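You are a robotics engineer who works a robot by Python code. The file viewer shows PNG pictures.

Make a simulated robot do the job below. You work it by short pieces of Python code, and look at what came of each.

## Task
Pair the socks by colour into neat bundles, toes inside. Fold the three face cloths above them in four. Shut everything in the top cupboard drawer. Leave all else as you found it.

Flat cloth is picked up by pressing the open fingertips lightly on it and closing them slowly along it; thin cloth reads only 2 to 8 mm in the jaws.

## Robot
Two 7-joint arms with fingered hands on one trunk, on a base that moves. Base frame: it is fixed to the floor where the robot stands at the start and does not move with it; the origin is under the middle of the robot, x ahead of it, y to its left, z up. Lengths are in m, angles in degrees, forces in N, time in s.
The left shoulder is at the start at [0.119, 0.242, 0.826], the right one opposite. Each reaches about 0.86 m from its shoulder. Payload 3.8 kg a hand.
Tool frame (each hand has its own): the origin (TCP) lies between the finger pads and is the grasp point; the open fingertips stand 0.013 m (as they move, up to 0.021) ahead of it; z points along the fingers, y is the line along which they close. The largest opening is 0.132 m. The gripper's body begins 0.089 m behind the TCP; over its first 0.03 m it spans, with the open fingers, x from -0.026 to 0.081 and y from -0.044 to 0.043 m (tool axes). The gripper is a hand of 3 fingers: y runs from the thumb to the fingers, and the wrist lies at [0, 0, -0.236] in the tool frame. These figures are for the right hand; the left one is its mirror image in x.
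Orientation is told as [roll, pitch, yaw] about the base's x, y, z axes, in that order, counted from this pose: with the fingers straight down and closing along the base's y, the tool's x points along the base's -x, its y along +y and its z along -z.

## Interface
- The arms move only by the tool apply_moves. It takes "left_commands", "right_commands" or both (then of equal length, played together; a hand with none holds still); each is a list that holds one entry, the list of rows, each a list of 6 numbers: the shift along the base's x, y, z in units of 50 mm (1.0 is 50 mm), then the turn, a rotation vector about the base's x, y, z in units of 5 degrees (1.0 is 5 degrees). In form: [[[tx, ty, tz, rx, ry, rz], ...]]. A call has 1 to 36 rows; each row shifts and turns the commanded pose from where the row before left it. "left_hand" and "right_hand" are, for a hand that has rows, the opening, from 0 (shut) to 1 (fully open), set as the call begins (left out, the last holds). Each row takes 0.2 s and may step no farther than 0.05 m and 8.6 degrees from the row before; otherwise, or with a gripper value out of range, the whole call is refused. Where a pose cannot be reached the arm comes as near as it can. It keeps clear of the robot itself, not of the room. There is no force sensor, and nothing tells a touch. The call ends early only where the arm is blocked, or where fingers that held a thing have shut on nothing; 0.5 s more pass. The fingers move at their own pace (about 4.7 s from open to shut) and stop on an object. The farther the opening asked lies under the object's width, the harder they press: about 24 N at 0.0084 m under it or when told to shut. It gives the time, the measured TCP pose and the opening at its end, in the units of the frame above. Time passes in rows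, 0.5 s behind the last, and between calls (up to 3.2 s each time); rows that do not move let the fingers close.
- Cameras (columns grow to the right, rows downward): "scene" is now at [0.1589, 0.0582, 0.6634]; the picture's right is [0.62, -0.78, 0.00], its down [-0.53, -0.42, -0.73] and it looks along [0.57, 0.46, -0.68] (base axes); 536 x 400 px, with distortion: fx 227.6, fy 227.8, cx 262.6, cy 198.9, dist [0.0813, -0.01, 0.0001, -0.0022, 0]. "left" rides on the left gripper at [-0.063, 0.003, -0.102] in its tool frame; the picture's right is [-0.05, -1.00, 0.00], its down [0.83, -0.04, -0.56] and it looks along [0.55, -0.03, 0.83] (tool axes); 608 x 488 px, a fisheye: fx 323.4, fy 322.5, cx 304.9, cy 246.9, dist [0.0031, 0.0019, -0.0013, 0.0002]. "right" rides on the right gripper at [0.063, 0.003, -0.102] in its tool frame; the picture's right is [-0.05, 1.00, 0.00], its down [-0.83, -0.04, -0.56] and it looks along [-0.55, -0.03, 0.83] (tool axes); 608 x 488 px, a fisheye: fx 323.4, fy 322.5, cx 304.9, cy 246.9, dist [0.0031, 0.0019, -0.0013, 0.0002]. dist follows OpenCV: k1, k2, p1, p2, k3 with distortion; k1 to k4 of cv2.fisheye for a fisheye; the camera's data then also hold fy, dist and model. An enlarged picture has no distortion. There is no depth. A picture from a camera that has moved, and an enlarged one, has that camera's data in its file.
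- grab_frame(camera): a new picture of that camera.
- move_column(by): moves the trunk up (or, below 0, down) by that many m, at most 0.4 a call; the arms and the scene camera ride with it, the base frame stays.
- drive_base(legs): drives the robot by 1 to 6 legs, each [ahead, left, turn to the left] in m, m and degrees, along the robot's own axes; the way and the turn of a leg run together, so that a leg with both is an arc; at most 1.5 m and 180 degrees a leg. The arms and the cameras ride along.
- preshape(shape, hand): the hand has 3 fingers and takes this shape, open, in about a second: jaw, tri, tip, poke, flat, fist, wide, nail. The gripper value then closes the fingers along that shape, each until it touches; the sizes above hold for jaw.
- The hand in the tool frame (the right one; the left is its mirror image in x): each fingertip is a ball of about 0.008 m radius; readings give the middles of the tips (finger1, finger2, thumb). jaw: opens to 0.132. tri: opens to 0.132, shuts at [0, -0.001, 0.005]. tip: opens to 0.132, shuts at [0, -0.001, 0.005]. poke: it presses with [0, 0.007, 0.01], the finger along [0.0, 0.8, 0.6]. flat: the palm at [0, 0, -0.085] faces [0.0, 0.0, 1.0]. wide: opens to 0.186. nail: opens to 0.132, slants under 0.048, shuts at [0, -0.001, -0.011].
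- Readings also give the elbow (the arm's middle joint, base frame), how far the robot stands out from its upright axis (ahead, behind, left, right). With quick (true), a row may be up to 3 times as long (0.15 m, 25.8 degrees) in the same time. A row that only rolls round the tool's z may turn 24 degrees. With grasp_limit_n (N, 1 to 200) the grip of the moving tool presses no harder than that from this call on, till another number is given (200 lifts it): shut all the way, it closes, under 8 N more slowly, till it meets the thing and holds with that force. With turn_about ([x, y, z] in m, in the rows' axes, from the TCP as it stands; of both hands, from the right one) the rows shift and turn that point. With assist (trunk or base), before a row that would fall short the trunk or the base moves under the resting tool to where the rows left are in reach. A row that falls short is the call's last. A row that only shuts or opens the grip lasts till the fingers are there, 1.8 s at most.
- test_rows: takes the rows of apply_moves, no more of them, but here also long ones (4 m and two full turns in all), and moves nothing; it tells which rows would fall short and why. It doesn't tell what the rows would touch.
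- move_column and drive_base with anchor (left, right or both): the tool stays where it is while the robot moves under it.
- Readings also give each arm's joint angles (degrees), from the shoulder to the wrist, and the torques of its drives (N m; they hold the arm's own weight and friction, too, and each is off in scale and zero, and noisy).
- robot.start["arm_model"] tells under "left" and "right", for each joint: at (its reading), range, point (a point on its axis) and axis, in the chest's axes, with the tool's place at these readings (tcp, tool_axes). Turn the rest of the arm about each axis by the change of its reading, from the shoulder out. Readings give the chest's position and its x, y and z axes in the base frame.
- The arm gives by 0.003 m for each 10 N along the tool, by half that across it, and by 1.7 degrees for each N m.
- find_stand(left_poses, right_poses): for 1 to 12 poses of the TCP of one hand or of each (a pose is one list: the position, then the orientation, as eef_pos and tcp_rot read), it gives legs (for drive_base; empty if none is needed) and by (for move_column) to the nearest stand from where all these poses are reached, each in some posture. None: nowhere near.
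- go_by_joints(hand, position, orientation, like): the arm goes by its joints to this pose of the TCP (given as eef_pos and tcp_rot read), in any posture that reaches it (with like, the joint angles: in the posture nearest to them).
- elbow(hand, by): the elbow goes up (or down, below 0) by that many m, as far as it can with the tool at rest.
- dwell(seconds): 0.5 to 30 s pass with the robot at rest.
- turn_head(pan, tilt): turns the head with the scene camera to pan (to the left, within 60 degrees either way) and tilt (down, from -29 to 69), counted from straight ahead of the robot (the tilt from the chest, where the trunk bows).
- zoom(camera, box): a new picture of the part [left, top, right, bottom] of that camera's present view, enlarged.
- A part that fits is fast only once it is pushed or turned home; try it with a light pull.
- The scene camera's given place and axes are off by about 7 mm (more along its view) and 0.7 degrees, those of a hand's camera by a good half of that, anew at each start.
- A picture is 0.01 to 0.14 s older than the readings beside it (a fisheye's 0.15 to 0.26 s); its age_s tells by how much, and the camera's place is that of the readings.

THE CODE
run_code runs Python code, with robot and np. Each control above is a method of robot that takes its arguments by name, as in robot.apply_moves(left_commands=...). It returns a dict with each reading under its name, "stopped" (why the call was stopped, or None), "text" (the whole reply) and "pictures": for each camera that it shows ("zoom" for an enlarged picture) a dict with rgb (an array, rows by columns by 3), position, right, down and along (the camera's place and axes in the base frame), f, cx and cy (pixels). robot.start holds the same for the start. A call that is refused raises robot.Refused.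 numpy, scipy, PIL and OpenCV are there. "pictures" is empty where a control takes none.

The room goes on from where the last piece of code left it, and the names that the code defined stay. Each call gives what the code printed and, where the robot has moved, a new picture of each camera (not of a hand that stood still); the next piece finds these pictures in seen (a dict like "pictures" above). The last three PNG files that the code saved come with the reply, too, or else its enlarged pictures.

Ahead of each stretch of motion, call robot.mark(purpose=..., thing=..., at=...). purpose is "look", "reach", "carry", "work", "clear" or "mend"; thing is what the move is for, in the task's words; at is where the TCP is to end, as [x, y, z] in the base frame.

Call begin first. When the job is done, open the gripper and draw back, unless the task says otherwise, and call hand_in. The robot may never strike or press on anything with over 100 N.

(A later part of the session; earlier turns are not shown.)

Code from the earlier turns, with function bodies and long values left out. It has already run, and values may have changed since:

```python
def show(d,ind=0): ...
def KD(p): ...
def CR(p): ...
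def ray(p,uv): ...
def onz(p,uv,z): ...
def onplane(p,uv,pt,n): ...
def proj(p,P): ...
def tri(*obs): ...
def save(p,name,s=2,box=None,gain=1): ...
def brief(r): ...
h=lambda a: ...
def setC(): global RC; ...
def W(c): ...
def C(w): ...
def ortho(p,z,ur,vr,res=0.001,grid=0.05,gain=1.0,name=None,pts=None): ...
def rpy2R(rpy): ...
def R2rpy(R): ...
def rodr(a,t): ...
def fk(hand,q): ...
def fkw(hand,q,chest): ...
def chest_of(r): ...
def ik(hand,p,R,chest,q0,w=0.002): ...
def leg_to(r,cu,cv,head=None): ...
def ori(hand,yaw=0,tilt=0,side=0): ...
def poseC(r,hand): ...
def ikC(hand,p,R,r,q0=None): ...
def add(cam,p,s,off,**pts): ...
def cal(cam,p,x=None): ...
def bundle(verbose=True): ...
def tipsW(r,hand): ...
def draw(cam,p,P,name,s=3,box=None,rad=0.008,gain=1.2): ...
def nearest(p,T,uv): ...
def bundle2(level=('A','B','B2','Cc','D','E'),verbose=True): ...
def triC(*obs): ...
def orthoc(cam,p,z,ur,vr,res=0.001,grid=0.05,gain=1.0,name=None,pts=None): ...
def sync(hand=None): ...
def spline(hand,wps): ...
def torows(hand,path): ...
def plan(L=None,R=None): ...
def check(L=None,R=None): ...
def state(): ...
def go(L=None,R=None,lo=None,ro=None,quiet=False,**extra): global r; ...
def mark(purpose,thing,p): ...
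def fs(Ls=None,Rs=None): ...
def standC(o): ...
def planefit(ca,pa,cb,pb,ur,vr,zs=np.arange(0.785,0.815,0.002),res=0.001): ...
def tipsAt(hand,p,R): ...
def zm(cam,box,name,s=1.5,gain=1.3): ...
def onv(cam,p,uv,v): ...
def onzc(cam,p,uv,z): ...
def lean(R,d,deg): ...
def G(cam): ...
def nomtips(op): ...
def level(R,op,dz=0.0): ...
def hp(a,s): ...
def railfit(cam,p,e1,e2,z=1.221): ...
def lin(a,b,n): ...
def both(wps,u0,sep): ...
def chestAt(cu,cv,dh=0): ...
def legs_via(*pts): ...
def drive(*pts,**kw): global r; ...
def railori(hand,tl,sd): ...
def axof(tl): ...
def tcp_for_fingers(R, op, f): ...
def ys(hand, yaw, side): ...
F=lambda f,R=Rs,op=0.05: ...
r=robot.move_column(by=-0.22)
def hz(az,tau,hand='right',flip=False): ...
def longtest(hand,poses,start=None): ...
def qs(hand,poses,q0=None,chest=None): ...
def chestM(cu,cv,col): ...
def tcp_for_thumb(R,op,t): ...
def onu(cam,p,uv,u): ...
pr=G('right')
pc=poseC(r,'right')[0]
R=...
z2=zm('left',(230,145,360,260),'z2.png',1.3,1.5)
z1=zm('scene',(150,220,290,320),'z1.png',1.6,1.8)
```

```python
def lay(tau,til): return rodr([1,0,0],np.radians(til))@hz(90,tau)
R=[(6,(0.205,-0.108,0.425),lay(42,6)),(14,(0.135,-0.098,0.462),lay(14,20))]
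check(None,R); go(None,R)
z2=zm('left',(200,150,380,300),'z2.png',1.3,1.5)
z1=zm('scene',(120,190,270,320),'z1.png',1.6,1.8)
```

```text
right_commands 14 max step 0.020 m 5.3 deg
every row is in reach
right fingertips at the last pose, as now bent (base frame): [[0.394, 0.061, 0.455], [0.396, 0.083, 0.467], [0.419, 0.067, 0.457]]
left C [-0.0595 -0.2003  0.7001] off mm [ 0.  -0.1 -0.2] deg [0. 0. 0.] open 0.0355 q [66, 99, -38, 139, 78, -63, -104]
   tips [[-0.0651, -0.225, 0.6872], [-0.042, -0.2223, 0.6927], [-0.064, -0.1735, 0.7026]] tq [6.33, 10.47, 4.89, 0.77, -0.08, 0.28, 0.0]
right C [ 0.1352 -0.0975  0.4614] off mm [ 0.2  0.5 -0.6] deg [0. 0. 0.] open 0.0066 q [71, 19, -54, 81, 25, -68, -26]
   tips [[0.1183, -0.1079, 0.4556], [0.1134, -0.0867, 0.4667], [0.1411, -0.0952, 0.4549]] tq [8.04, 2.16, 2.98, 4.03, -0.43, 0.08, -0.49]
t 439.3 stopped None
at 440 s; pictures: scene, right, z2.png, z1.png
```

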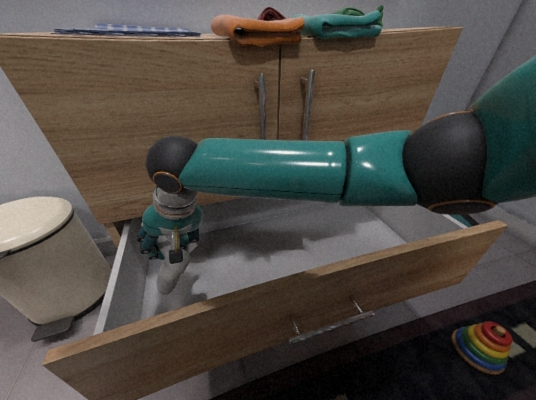

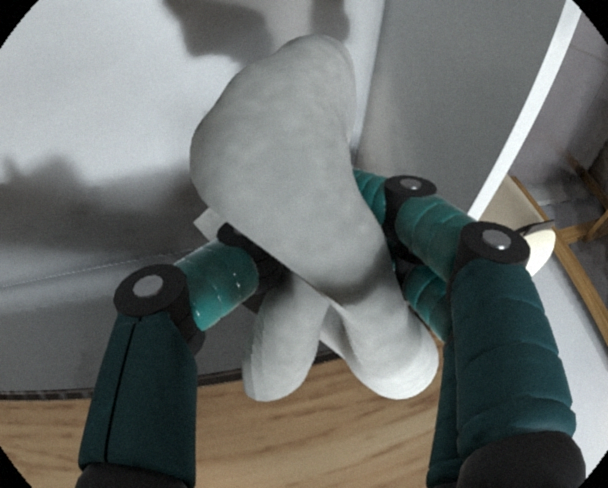

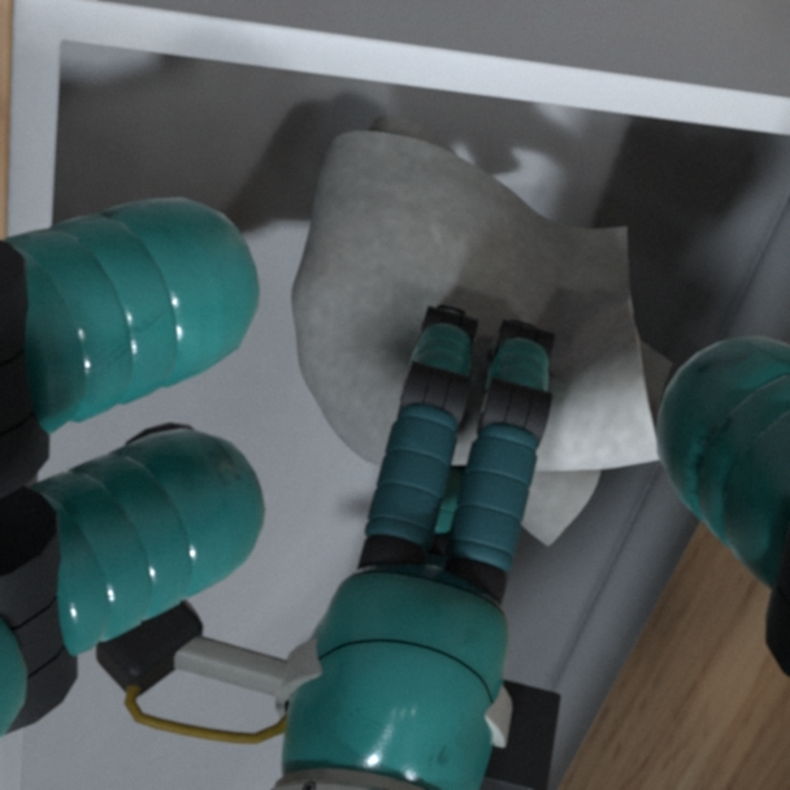

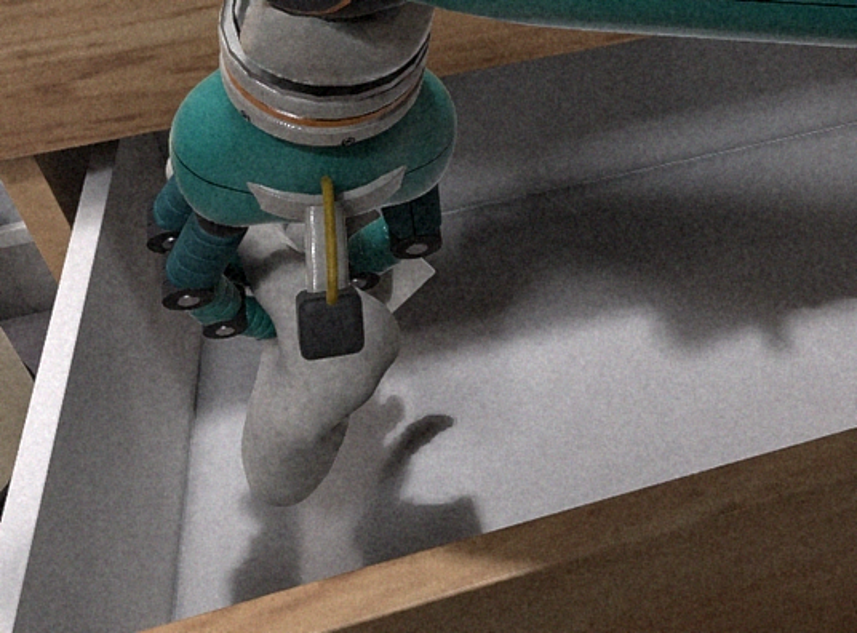

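```python
pr=G('right')
print('low far corner',triC(('right',pr,(193,222)),('scene',z1,hp((435,270),1.6))))
print('spine far',triC(('left',z2,hp((350,132),1.3)),('scene',z1,hp((280,503),1.6))))
print('top far corner',[(z,onzc('left',z2,hp((627,228),1.3),z).round(3)) for z in (0.38,0.40,0.42)])
print('layer2?',[(z,onzc('left',z2,hp((672,365),1.3),z).round(3)) for z in (0.38,0.40,0.42)])
print('low near',triC(('left',z2,hp((550,545),1.3)),('right',pr,(248,395))))
```

```text
low far corner (array([ 0.1805, -0.0632,  0.4181]), [0.0007, 0.0007])
spine far (array([ 0.1014, -0.1281,  0.3704]), [0.0019, 0.0019])
top far corner [(0.38, array([[ 0.124, -0.014,  0.38 ]])), (0.4, array([[ 0.111, -0.025,  0.4  ]])), (0.42, array([[ 0.099, -0.036,  0.42 ]]))]
layer2? [(0.38, array([[0.19 , 0.032, 0.38 ]])), (0.4, array([[0.174, 0.018, 0.4  ]])), (0.42, array([[0.158, 0.005, 0.42 ]]))]
low near (array([ 0.1664, -0.0674,  0.5073]), [0.0002, 0.0002])
at 440 s; pictures: none, as the robot has not moved
```

```python
def rl(tau,roll,az=88):  # roll: camera side (the fold) down
    R0=hz(az,tau); 
    for s in (1,-1):
        Rx=R0@rodr([0,0,1],np.radians(s*roll))
        if Rx[2,0]<=1e-9: return Rx
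R=[(6,(0.142,-0.110,0.435),rl(34,48,80)),(13,(0.152,-0.118,0.395),rl(52,55))]
rest=[((0.178,-0.108,0.368),rl(52,38)),((0.20,-0.105,0.343),rl(52,10))]
qs('right',[(p,Rr) for _,p,Rr in R]+rest)
check(None,R); go(None,R)
z2=zm('left',(200,140,380,300),'z2.png',1.3,1.5)
z1=zm('scene',(130,200,280,320),'z1.png',1.6,1.8)
```

```text
[ 0.142 -0.11   0.435] wrist [ 0.27 -0.13  0.63] q [68, 25, -50, 73, 59, -51, -84] err 0.000 0.0
[ 0.152 -0.118  0.395] wrist [ 0.34 -0.12  0.54] q [62, 17, -32, 51, 86, -51, -144] err 0.000 0.0
[ 0.178 -0.108  0.368] wrist [ 0.36 -0.11  0.51] q [65, 15, -28, 37, 91, -53, -140] err 0.000 0.0
[ 0.2   -0.105  0.343] wrist [ 0.39 -0.11  0.49] q [74, 11, -24, 11, 99, -56, -132] err 0.001 0.1
right_commands 13 max step 0.008 m 8.5 deg
every row is in reach
right fingertips at the last pose, as now bent (base frame): [[0.416, 0.025, 0.391], [0.407, 0.038, 0.41], [0.426, 0.049, 0.388]]
left C [-0.0595 -0.2003  0.7002] off mm [ 0.  -0.1 -0.1] deg [0. 0. 0.] open 0.0355 q [66, 99, -38, 139, 78, -63, -104]
   tips [[-0.0651, -0.225, 0.6873], [-0.042, -0.2223, 0.6928], [-0.064, -0.1735, 0.7027]] tq [6.57, 9.79, 4.85, 0.81, -0.12, 0.22, 0.02]
right C [ 0.1526 -0.1172  0.3946] off mm [ 0.6  0.8 -0.4] deg [-0.2 -0.1 -0.2] open 0.0066 q [65, 22, -45, 51, 98, -45, -144]
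   tips [[0.1463, -0.1378, 0.3897], [0.1355, -0.1272, 0.4095], [0.1511, -0.1131, 0.3908]] tq [7.48, 4.3, 2.36, 3.74, 0.48, -0.08, -0.51]
t 443.0 stopped None
at 444 s; pictures: scene, right, z2.png, z1.png
```

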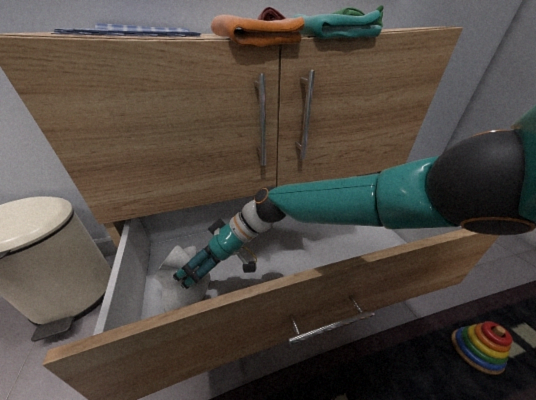

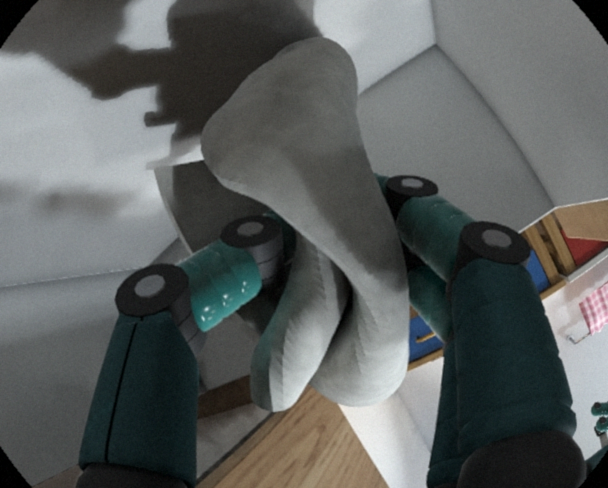

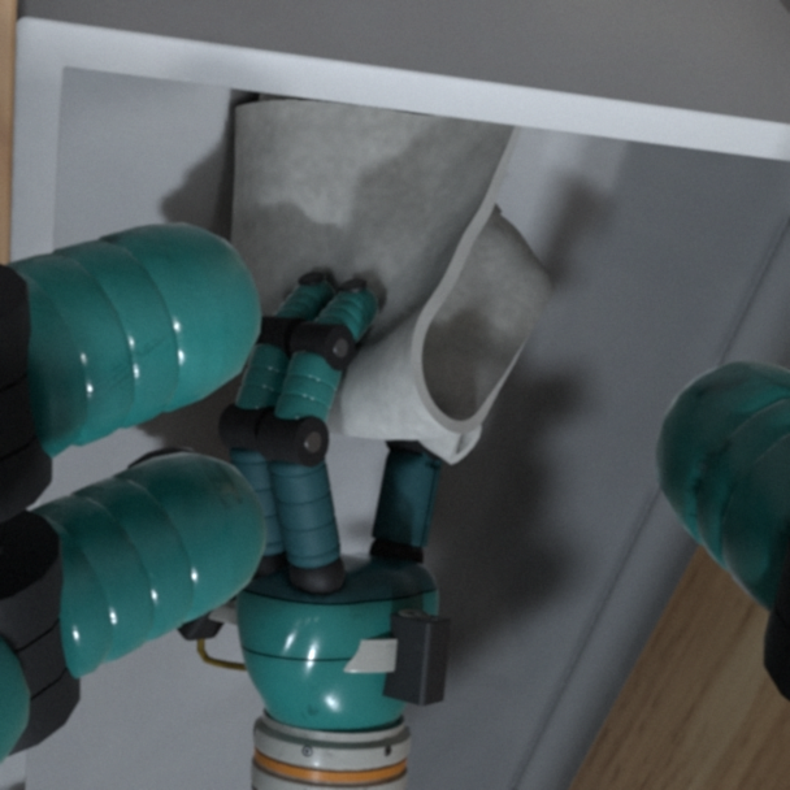

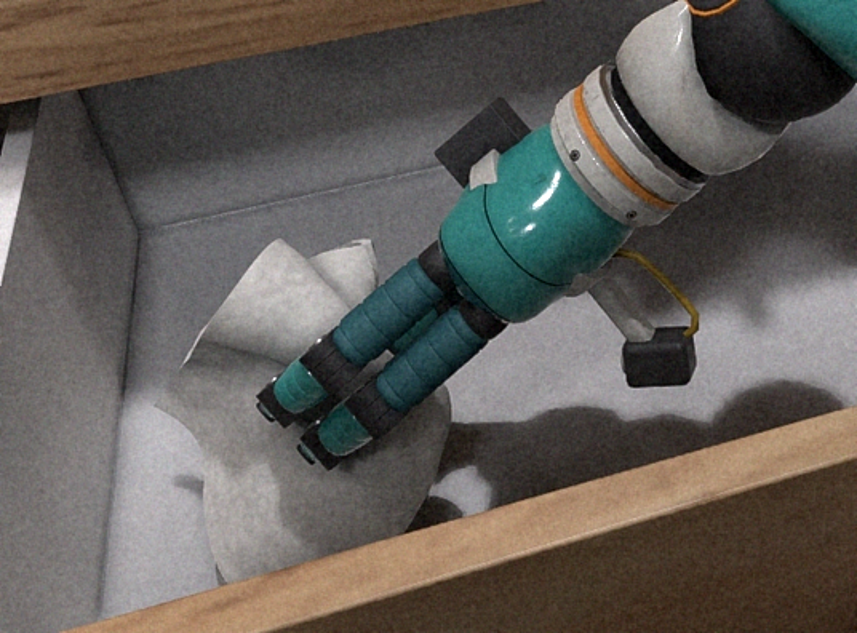

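```python
pr=G('right'); pc=poseC(r,'right')[0]
for z in (0.31,0.32,0.33,0.34):
    q=onzc('right',pr,(155,168),z)[0]; print(z,q.round(3),np.linalg.norm(q-pc).round(3),'| L2',onzc('left',z2,hp((552,282),1.3),z).round(3),'spine',onzc('left',z2,hp((238,102),1.3),z).round(3))
z3=zm('right',(100,110,260,290),'z3.png',1.2,2.0)
```

```text
0.31 [ 0.133 -0.049  0.31 ] 0.111 | L2 [[ 0.188 -0.005  0.31 ]] spine [[ 0.12  -0.158  0.31 ]]
0.32 [ 0.144 -0.058  0.32 ] 0.095 | L2 [[ 0.182 -0.01   0.32 ]] spine [[ 0.114 -0.16   0.32 ]]
0.33 [ 0.155 -0.068  0.33 ] 0.081 | L2 [[ 0.175 -0.015  0.33 ]] spine [[ 0.109 -0.161  0.33 ]]
0.34 [ 0.166 -0.078  0.34 ] 0.069 | L2 [[ 0.168 -0.02   0.34 ]] spine [[ 0.103 -0.163  0.34 ]]
at 444 s; pictures: z3.png
```

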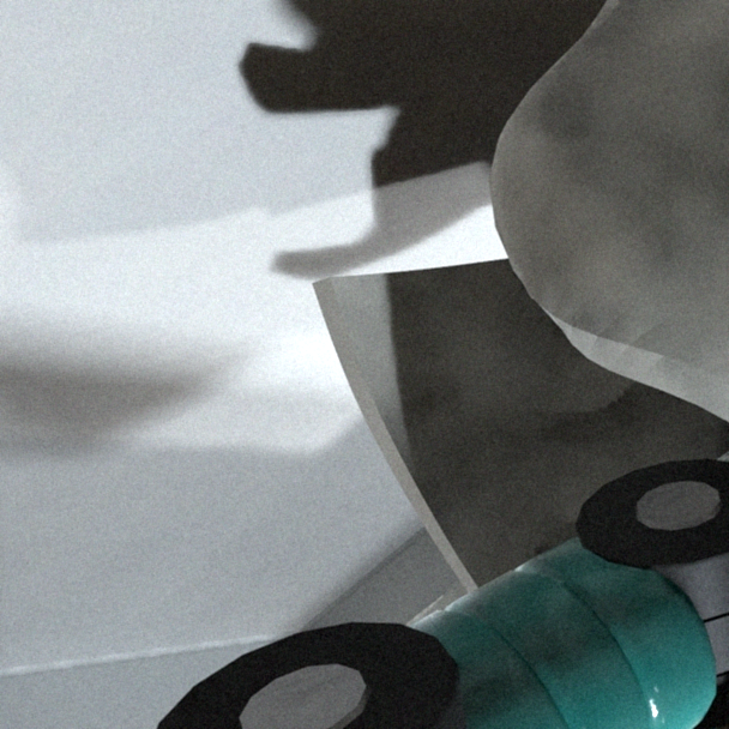

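```python
go(None,[(2,(0.158,-0.119,0.387),rl(53,54)),(7,(0.190,-0.128,0.372),rl(56,50))],quiet=True)
z2=zm('left',(200,140,380,300),'z2.png',1.3,1.5)
z1=zm('scene',(130,200,280,320),'z1.png',1.6,1.8)
```

```text
at 446 s; pictures: scene, right, z2.png, z1.png
```

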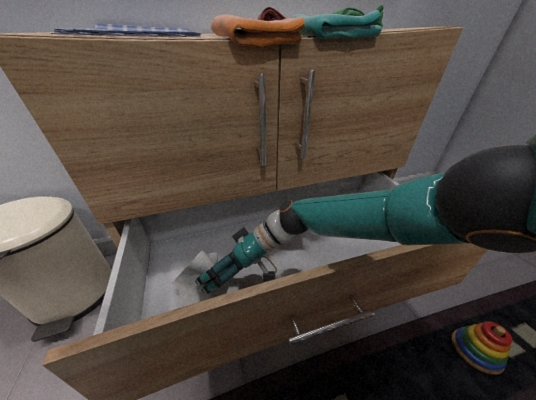

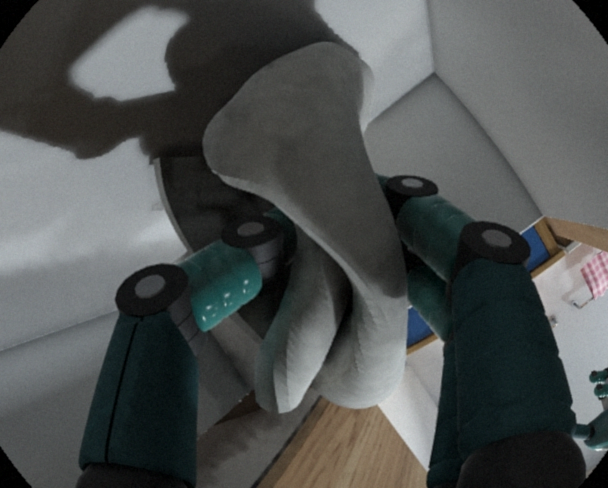

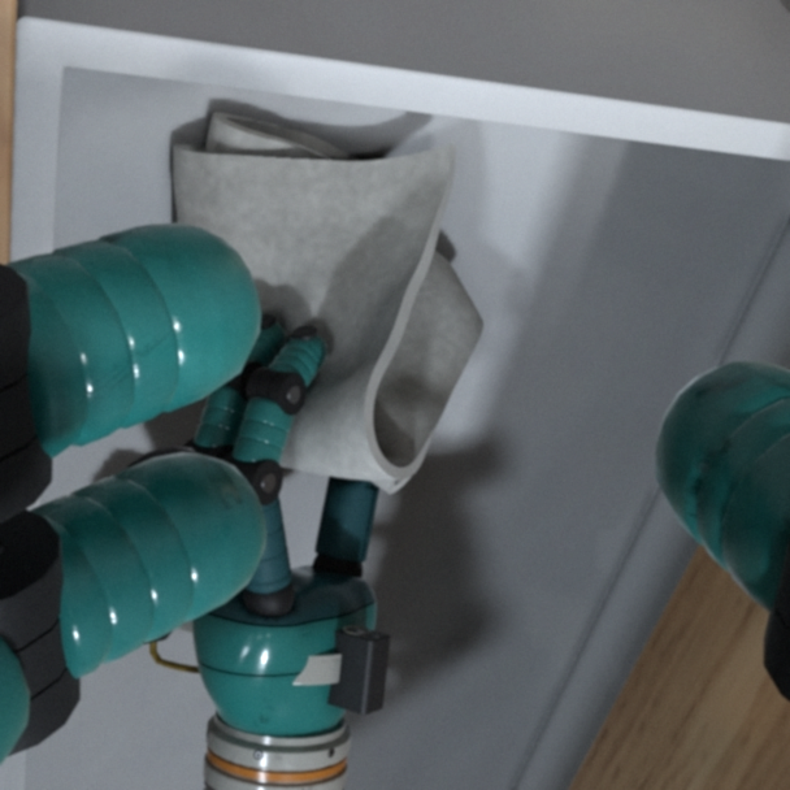

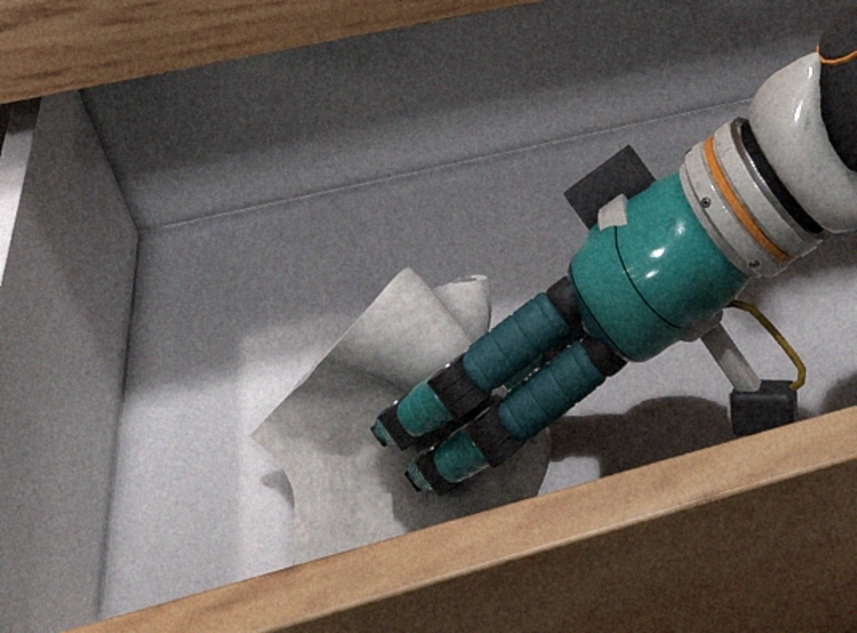

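```python
pr=G('right'); pc=poseC(r,'right')[0]; print(pc)
for z in (0.305,0.31,0.315,0.32):
    q=onzc('right',pr,(153,158),z)[0]; print(z,q.round(3),np.linalg.norm(q-pc).round(3))
z3=zm('right',(100,110,300,380),'z3.png',1.3,2.4)
for z in (0.32,0.33,0.34,0.35): print(z,onzc('left',z2,hp((483,323),1.3),z).round(3),onzc('left',z2,hp((452,250),1.3),z).round(3))
print(triC(('left',z2,hp((452,150),1.3)),('scene',z1,hp((250,435),1.6))))
```

```text
[ 0.1905 -0.1275  0.3711]
0.305 [ 0.198 -0.09   0.305] 0.076
0.31 [ 0.203 -0.095  0.31 ] 0.07
0.315 [ 0.209 -0.099  0.315] 0.065
0.32 [ 0.214 -0.104  0.32 ] 0.061
0.32 [[ 0.207 -0.035  0.32 ]] [[ 0.17 -0.06  0.32]]
0.33 [[ 0.2  -0.04  0.33]] [[ 0.163 -0.064  0.33 ]]
0.34 [[ 0.192 -0.044  0.34 ]] [[ 0.157 -0.068  0.34 ]]
0.35 [[ 0.185 -0.049  0.35 ]] [[ 0.15  -0.072  0.35 ]]
(array([ 0.1083, -0.0828,  0.343 ]), [0.0024, 0.0024])
at 447 s; pictures: z3.png
```

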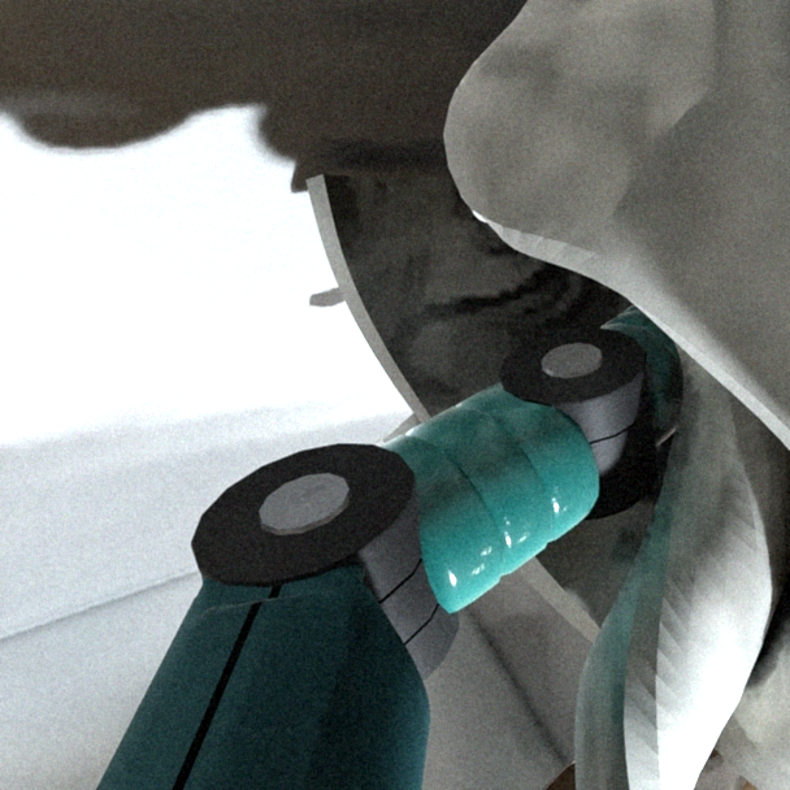

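```python
R=[(8,(0.155,-0.120,0.49),rl(60,22)),(15,(0.065,-0.115,0.58),rl(66,4)),(20,(0.0,-0.115,0.56),rl(68,0)),(24,(0.002,-0.115,0.51),rl(68,0)),(33,(0.088,-0.115,0.475),rl(68,0))]
check(None,R)
```

```text
right_commands 33 max step 0.021 m 4.7 deg
every row is in reach
right fingertips at the last pose, as now bent (base frame): [[0.348, 0.054, 0.488], [0.355, 0.077, 0.492], [0.362, 0.062, 0.469]]
at 447 s; pictures: scene
```

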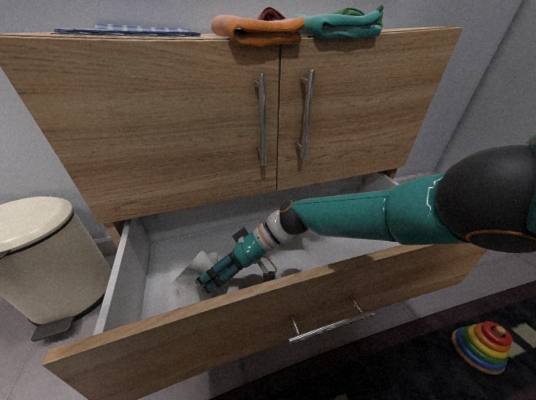

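```python
go(None,R)
z2=zm('left',(190,60,400,260),'z2.png',1.3,1.3)
z1=zm('scene',(70,200,220,320),'z1.png',1.6,1.6)
```

```text
left C [-0.0596 -0.2003  0.7001] off mm [-0.1 -0.1 -0.2] deg [0. 0. 0.] open 0.0355 q [66, 99, -38, 139, 78, -63, -104]
   tips [[-0.0652, -0.225, 0.6872], [-0.0421, -0.2223, 0.6927], [-0.0641, -0.1735, 0.7026]] tq [6.94, 9.8, 4.62, 0.76, -0.11, 0.2, 0.03]
right C [ 0.0885 -0.1143  0.4752] off mm [0.5 0.7 0.2] deg [ 0.1  0.1 -0.2] open 0.0066 q [65, 19, -41, 56, 111, -46, -96]
   tips [[0.0749, -0.1262, 0.488], [0.0761, -0.1019, 0.4933], [0.0868, -0.1143, 0.4706]] tq [7.26, 3.97, 2.39, 3.53, 0.8, -0.01, -0.39]
t 453.9 stopped None
at 454 s; pictures: scene, right, z2.png, z1.png
```

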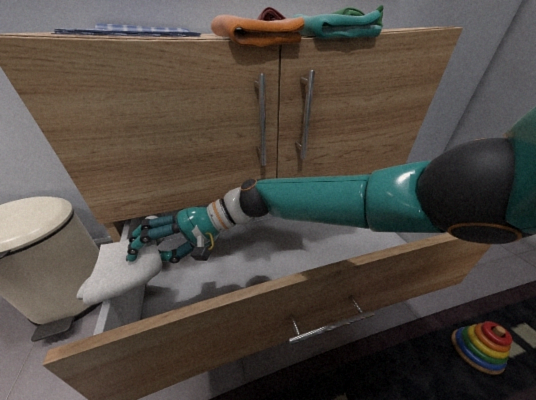

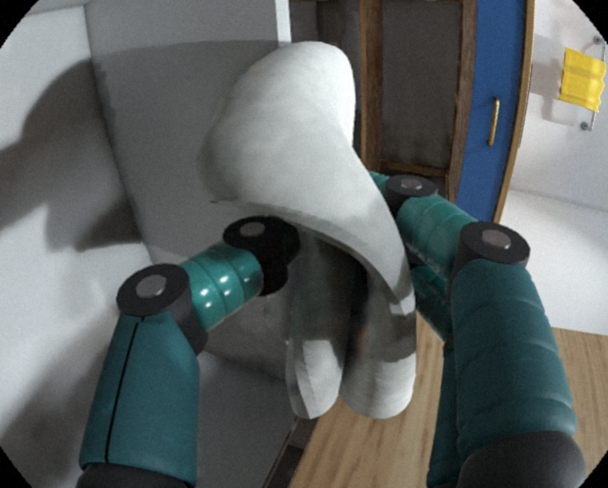

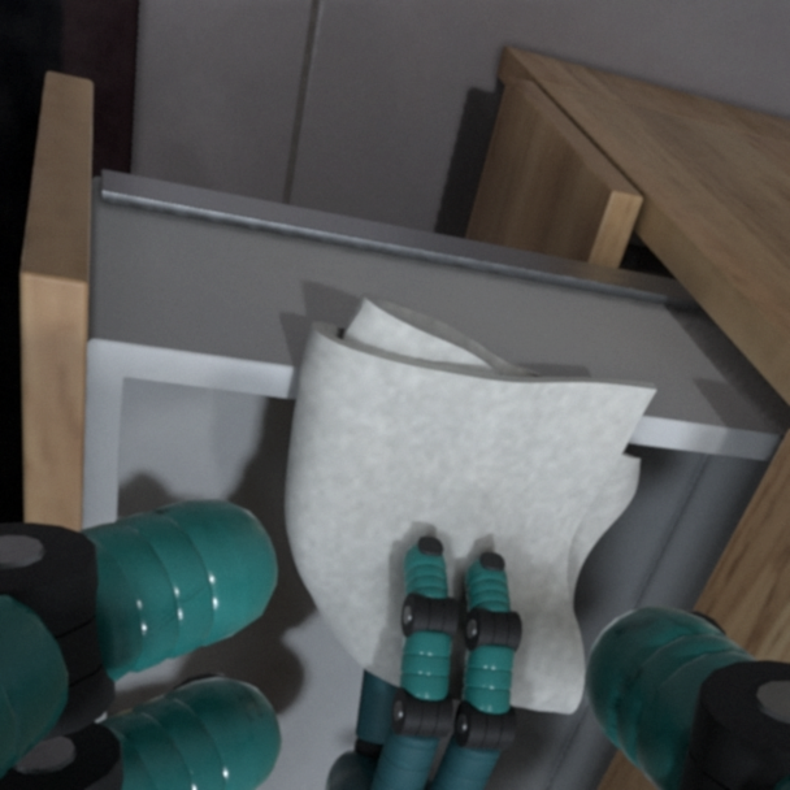

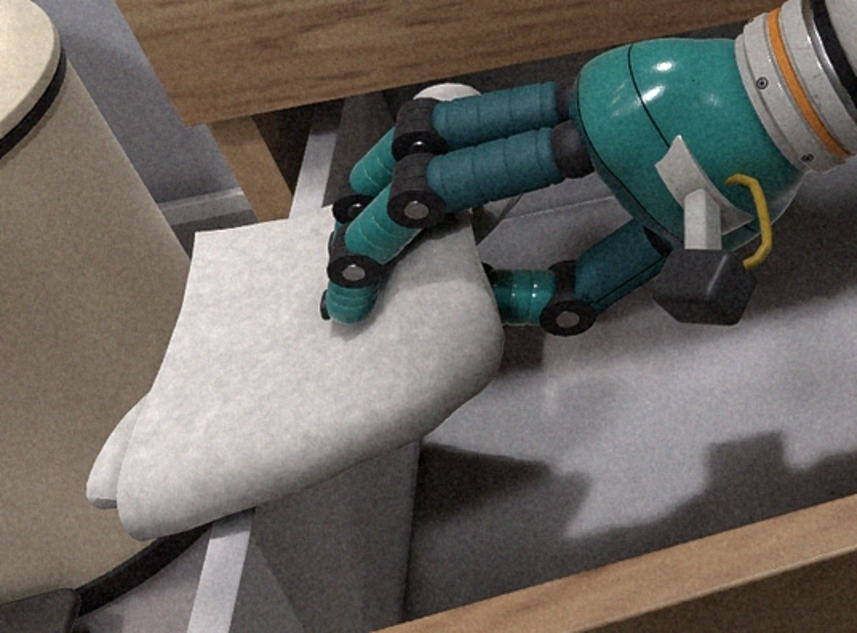

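```python
R=[(5,(0.079,-0.117,0.44),rl(65,0,86)),(12,(0.084,-0.120,0.375),rl(52,0,85))]
rest=[((0.10,-0.12,0.35),rl(47,0,85)),((0.175,-0.12,0.341),rl(50,0,86))]
qs('right',[(p,Rr) for _,p,Rr in R]+rest)
check(None,R); go(None,R)
z2=zm('left',(190,80,380,260),'z2.png',1.3,1.3)
z1=zm('scene',(90,210,240,330),'z1.png',1.6,1.7)
```

```text
[ 0.079 -0.117  0.44 ] wrist [ 0.29 -0.13  0.54] q [65, 15, -42, 49, 110, -43, -99] err 0.000 0.0
[ 0.084 -0.12   0.375] wrist [ 0.27 -0.14  0.52] q [70, 11, -49, 38, 102, -38, -93] err 0.000 0.0
[ 0.1  -0.12  0.35] wrist [ 0.27 -0.14  0.51] q [71, 10, -50, 32, 101, -37, -92] err 0.000 0.0
[ 0.175 -0.12   0.341] wrist [ 0.36 -0.13  0.49] q [67, 17, -44, 33, 107, -45, -105] err 0.000 0.0
right_commands 12 max step 0.012 m 2.5 deg
every row is in reach
right fingertips at the last pose, as now bent (base frame): [[0.34, 0.052, 0.384], [0.347, 0.075, 0.388], [0.359, 0.058, 0.37]]
left C [-0.0594 -0.2002  0.7002] off mm [ 0.1 -0.1 -0.1] deg [0. 0. 0.] open 0.0355 q [66, 99, -38, 139, 78, -63, -104]
   tips [[-0.065, -0.2249, 0.6873], [-0.0419, -0.2223, 0.6928], [-0.0639, -0.1735, 0.7027]] tq [6.42, 10.24, 4.94, 0.85, -0.11, 0.21, 0.01]
right C [ 0.0851 -0.1188  0.3746] off mm [ 1.1  1.2 -0.4] deg [ 0.1 -0.2 -0.1] open 0.0062 q [69, 11, -47, 37, 101, -38, -93]
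   tips [[0.0692, -0.1291, 0.3843], [0.0702, -0.1056, 0.389], [0.0844, -0.1187, 0.3688]] tq [7.54, 2.33, 1.94, 3.53, 0.73, -0.13, -0.37]
t 457.0 stopped None
at 457 s; pictures: scene, right, z2.png, z1.png
```

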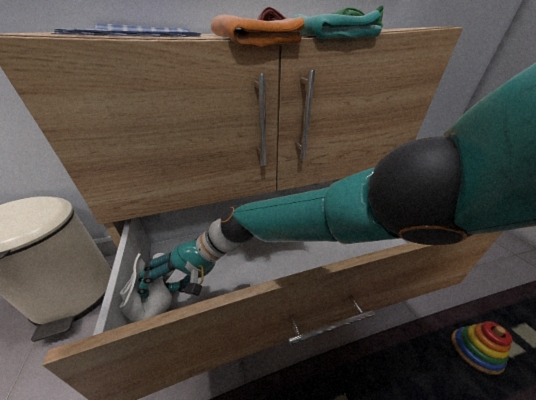

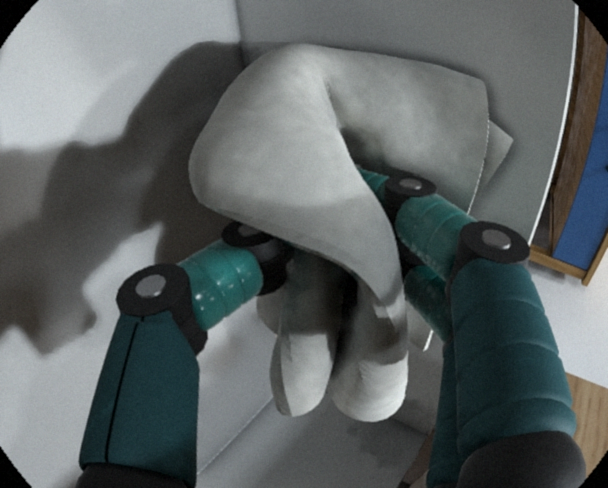

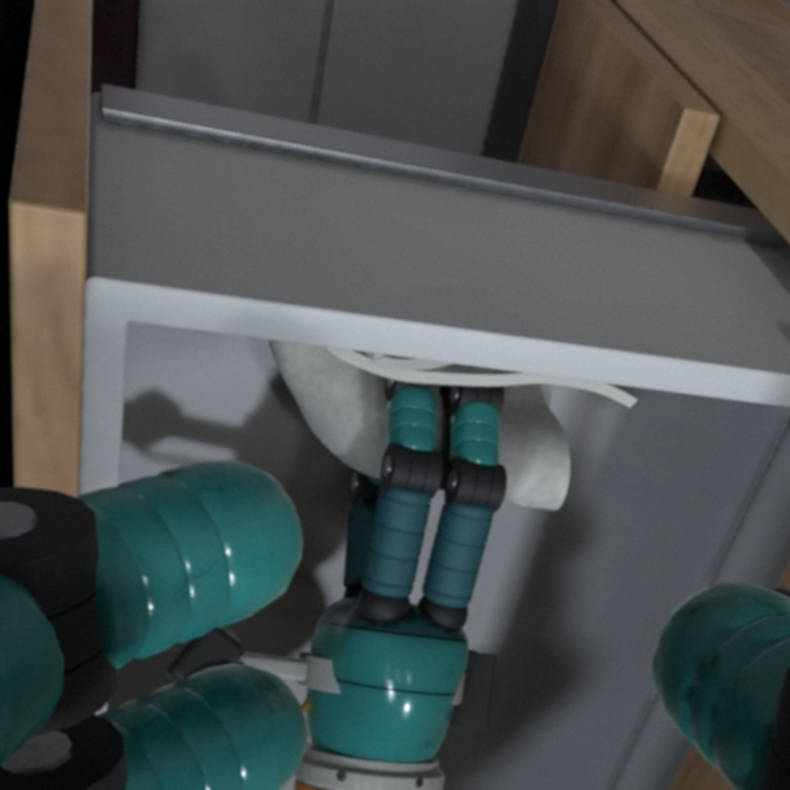

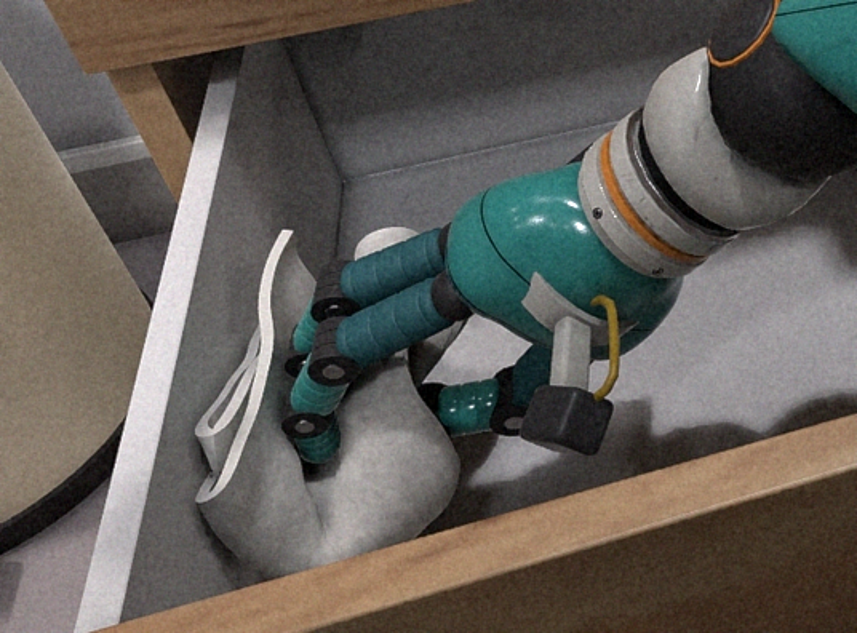

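```python
R=[(4,(0.098,-0.120,0.348),rl(47,0,85)),(9,(0.140,-0.120,0.341),rl(48,0,86)),(14,(0.178,-0.120,0.341),rl(50,0,87))]
check(None,R); go(None,R)
z2=zm('left',(210,120,360,260),'z2.png',1.3,1.5)
z1=zm('scene',(120,220,260,330),'z1.png',1.6,1.8)
```

```text
right_commands 14 max step 0.010 m 1.7 deg
every row is in reach
right fingertips at the last pose, as now bent (base frame): [[0.432, 0.028, 0.35], [0.438, 0.052, 0.355], [0.45, 0.035, 0.335]]
left C [-0.0595 -0.2003  0.7002] off mm [ 0.  -0.1 -0.1] deg [0. 0. 0.] open 0.0355 q [66, 99, -38, 139, 78, -63, -104]
   tips [[-0.0651, -0.225, 0.6873], [-0.042, -0.2223, 0.6928], [-0.064, -0.1735, 0.7027]] tq [6.92, 10.48, 4.98, 0.79, -0.1, 0.19, 0.0]
right C [ 0.1787 -0.1196  0.3411] off mm [0.7 0.4 0.1] deg [-0.1  0.1 -0.1] open 0.0062 q [68, 17, -45, 32, 108, -46, -106]
   tips [[0.1628, -0.1303, 0.3504], [0.1629, -0.1068, 0.355], [0.1781, -0.1196, 0.3353]] tq [7.26, 3.82, 1.78, 2.76, 0.52, -0.19, -0.46]
t 460.3 stopped None
at 460 s; pictures: scene, right, z2.png, z1.png
```

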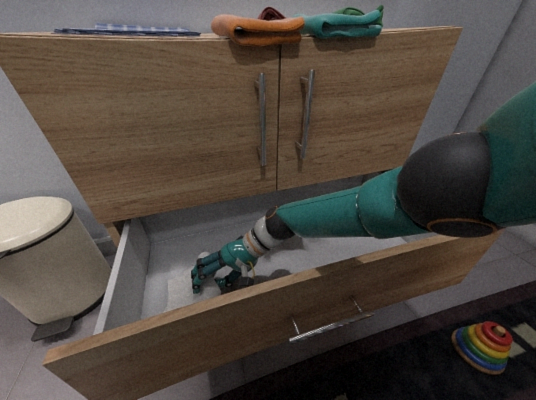

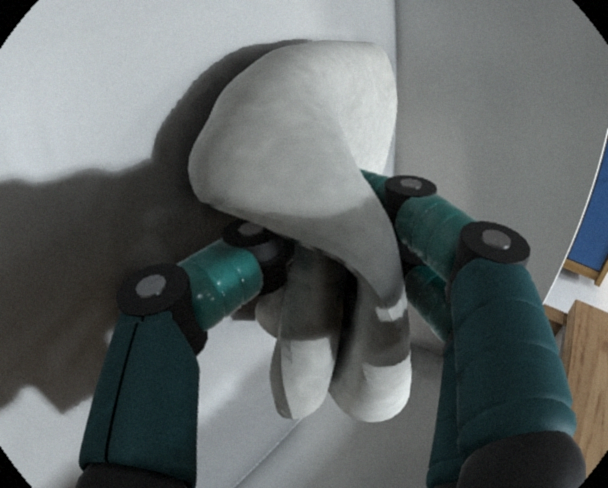

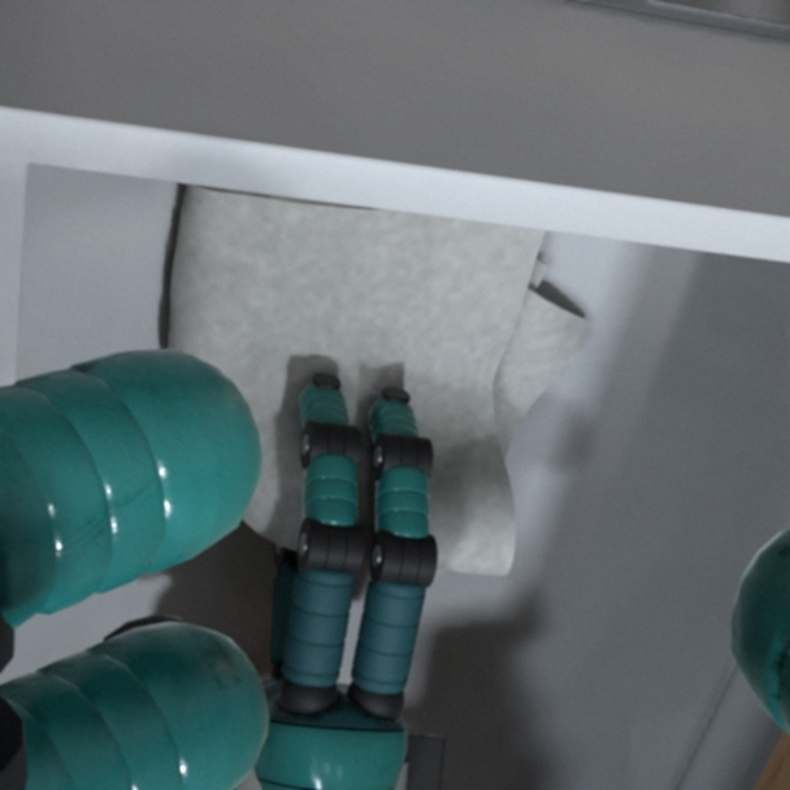

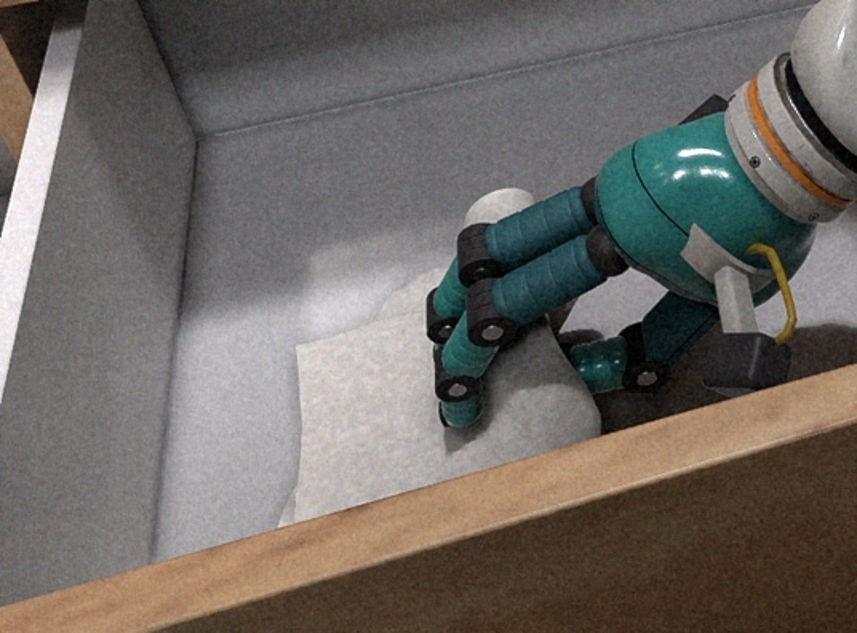

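```python
mark('clear','grey face cloth',(0.235,-0.12,0.43))
Ra=rl(44,0,87); Rb=rl(36,0,87)
R=[(4,tcp_for_thumb(Ra,0.03,(0.190,-0.12,0.324)),Ra),(11,tcp_for_thumb(Rb,0.05,(0.245,-0.12,0.324)),Rb),(18,(0.24,-0.12,0.44),rl(30,0,87))]
print([x[1] for x in R]); check(None,R); go(None,R,ro=0.05)
z2=zm('left',(210,120,360,260),'z2.png',1.3,1.5)
pr=G('right')
orthoc('right',pr,0.32,(0.02,0.30),(-0.24,0.02),0.0004,0.02,1.3,'or.png')
```

```text
[array([ 0.1757, -0.1192,  0.3437]), array([ 0.22  , -0.1187,  0.3474]), (0.24, -0.12, 0.44)]
right_commands 18 max step 0.020 m 2.0 deg
every row is in reach
right fingertips at the last pose, as now bent (base frame): [[0.49, 0.014, 0.443], [0.495, 0.038, 0.447], [0.512, 0.02, 0.435]]
left C [-0.0596 -0.2003  0.7001] off mm [-0.1 -0.1 -0.2] deg [0. 0. 0.] open 0.0355 q [66, 99, -38, 139, 78, -63, -104]
   tips [[-0.0652, -0.225, 0.6872], [-0.0421, -0.2223, 0.6927], [-0.0641, -0.1735, 0.7026]] tq [6.96, 9.66, 4.84, 0.84, -0.1, 0.21, 0.02]
right C [ 0.2407 -0.119   0.4397] off mm [ 0.7  1.  -0.3] deg [-0.  -0.3 -0.1] open 0.0507 q [74, 43, -65, 81, 77, -46, -43]
   tips [[0.2088, -0.1292, 0.4514], [0.21, -0.1051, 0.4515], [0.2679, -0.1205, 0.4199]] tq [7.3, 7.41, 4.2, 2.39, 0.41, 0.15, -0.58]
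t 464.4 stopped None
at 464 s; pictures: scene, right, z2.png, or.png
```

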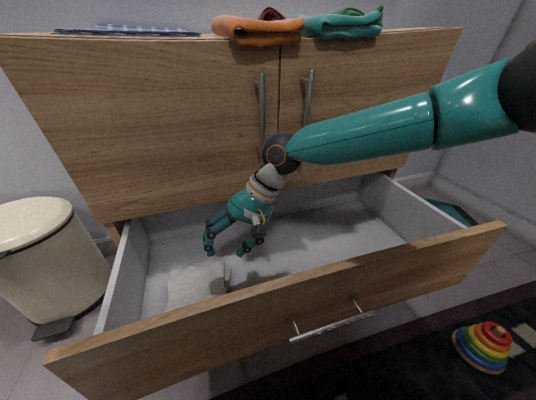

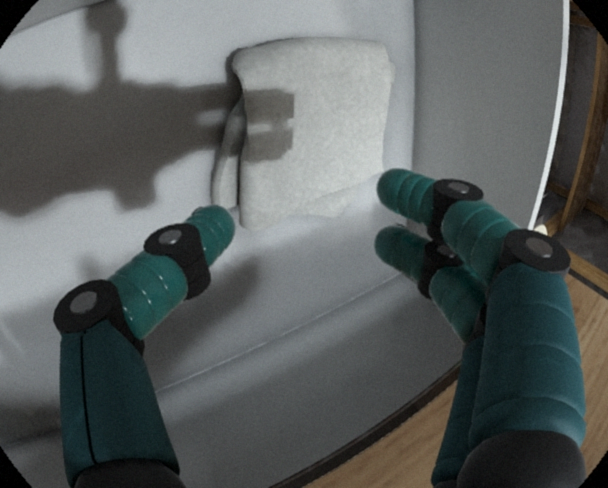

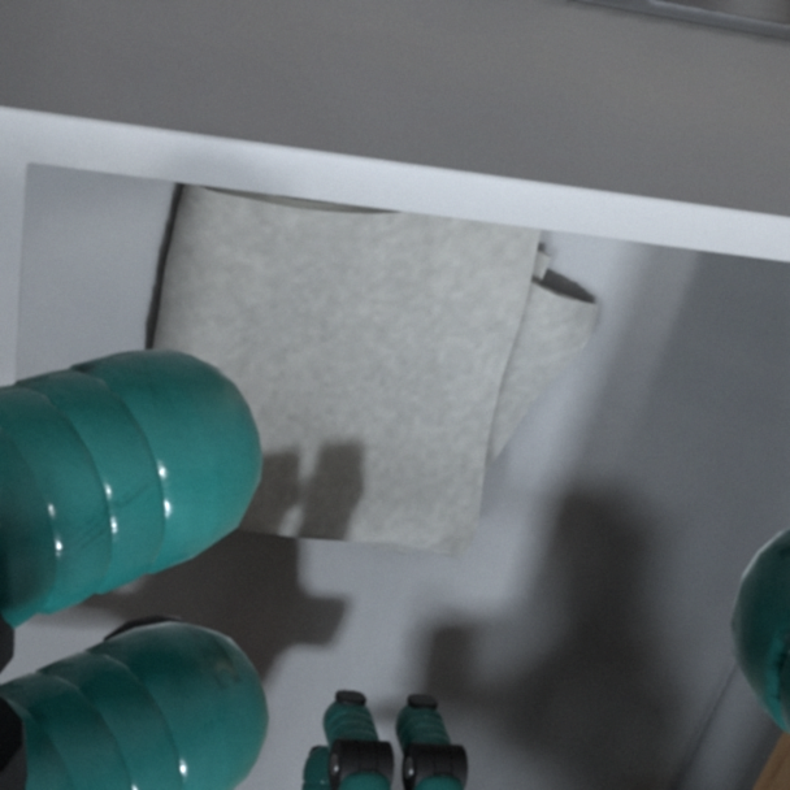

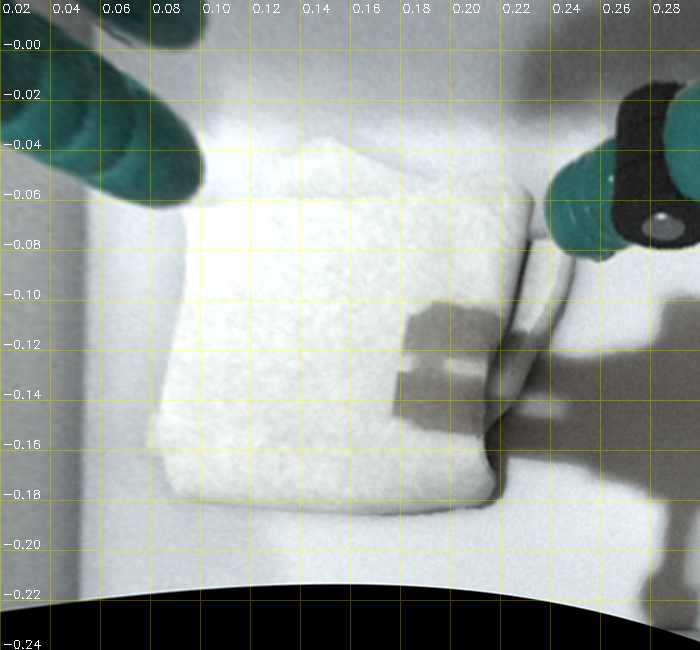

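```python
z3=zm('right',(200,120,410,260),'z3.png',1.5,1.0)
z2=zm('left',(290,150,335,215),'z2.png',1.3,1.5)
z1=zm('scene',(160,245,240,305),'z1.png',1.6,2.0)
```

```text
at 464 s; pictures: z3.png, z2.png, z1.png
```

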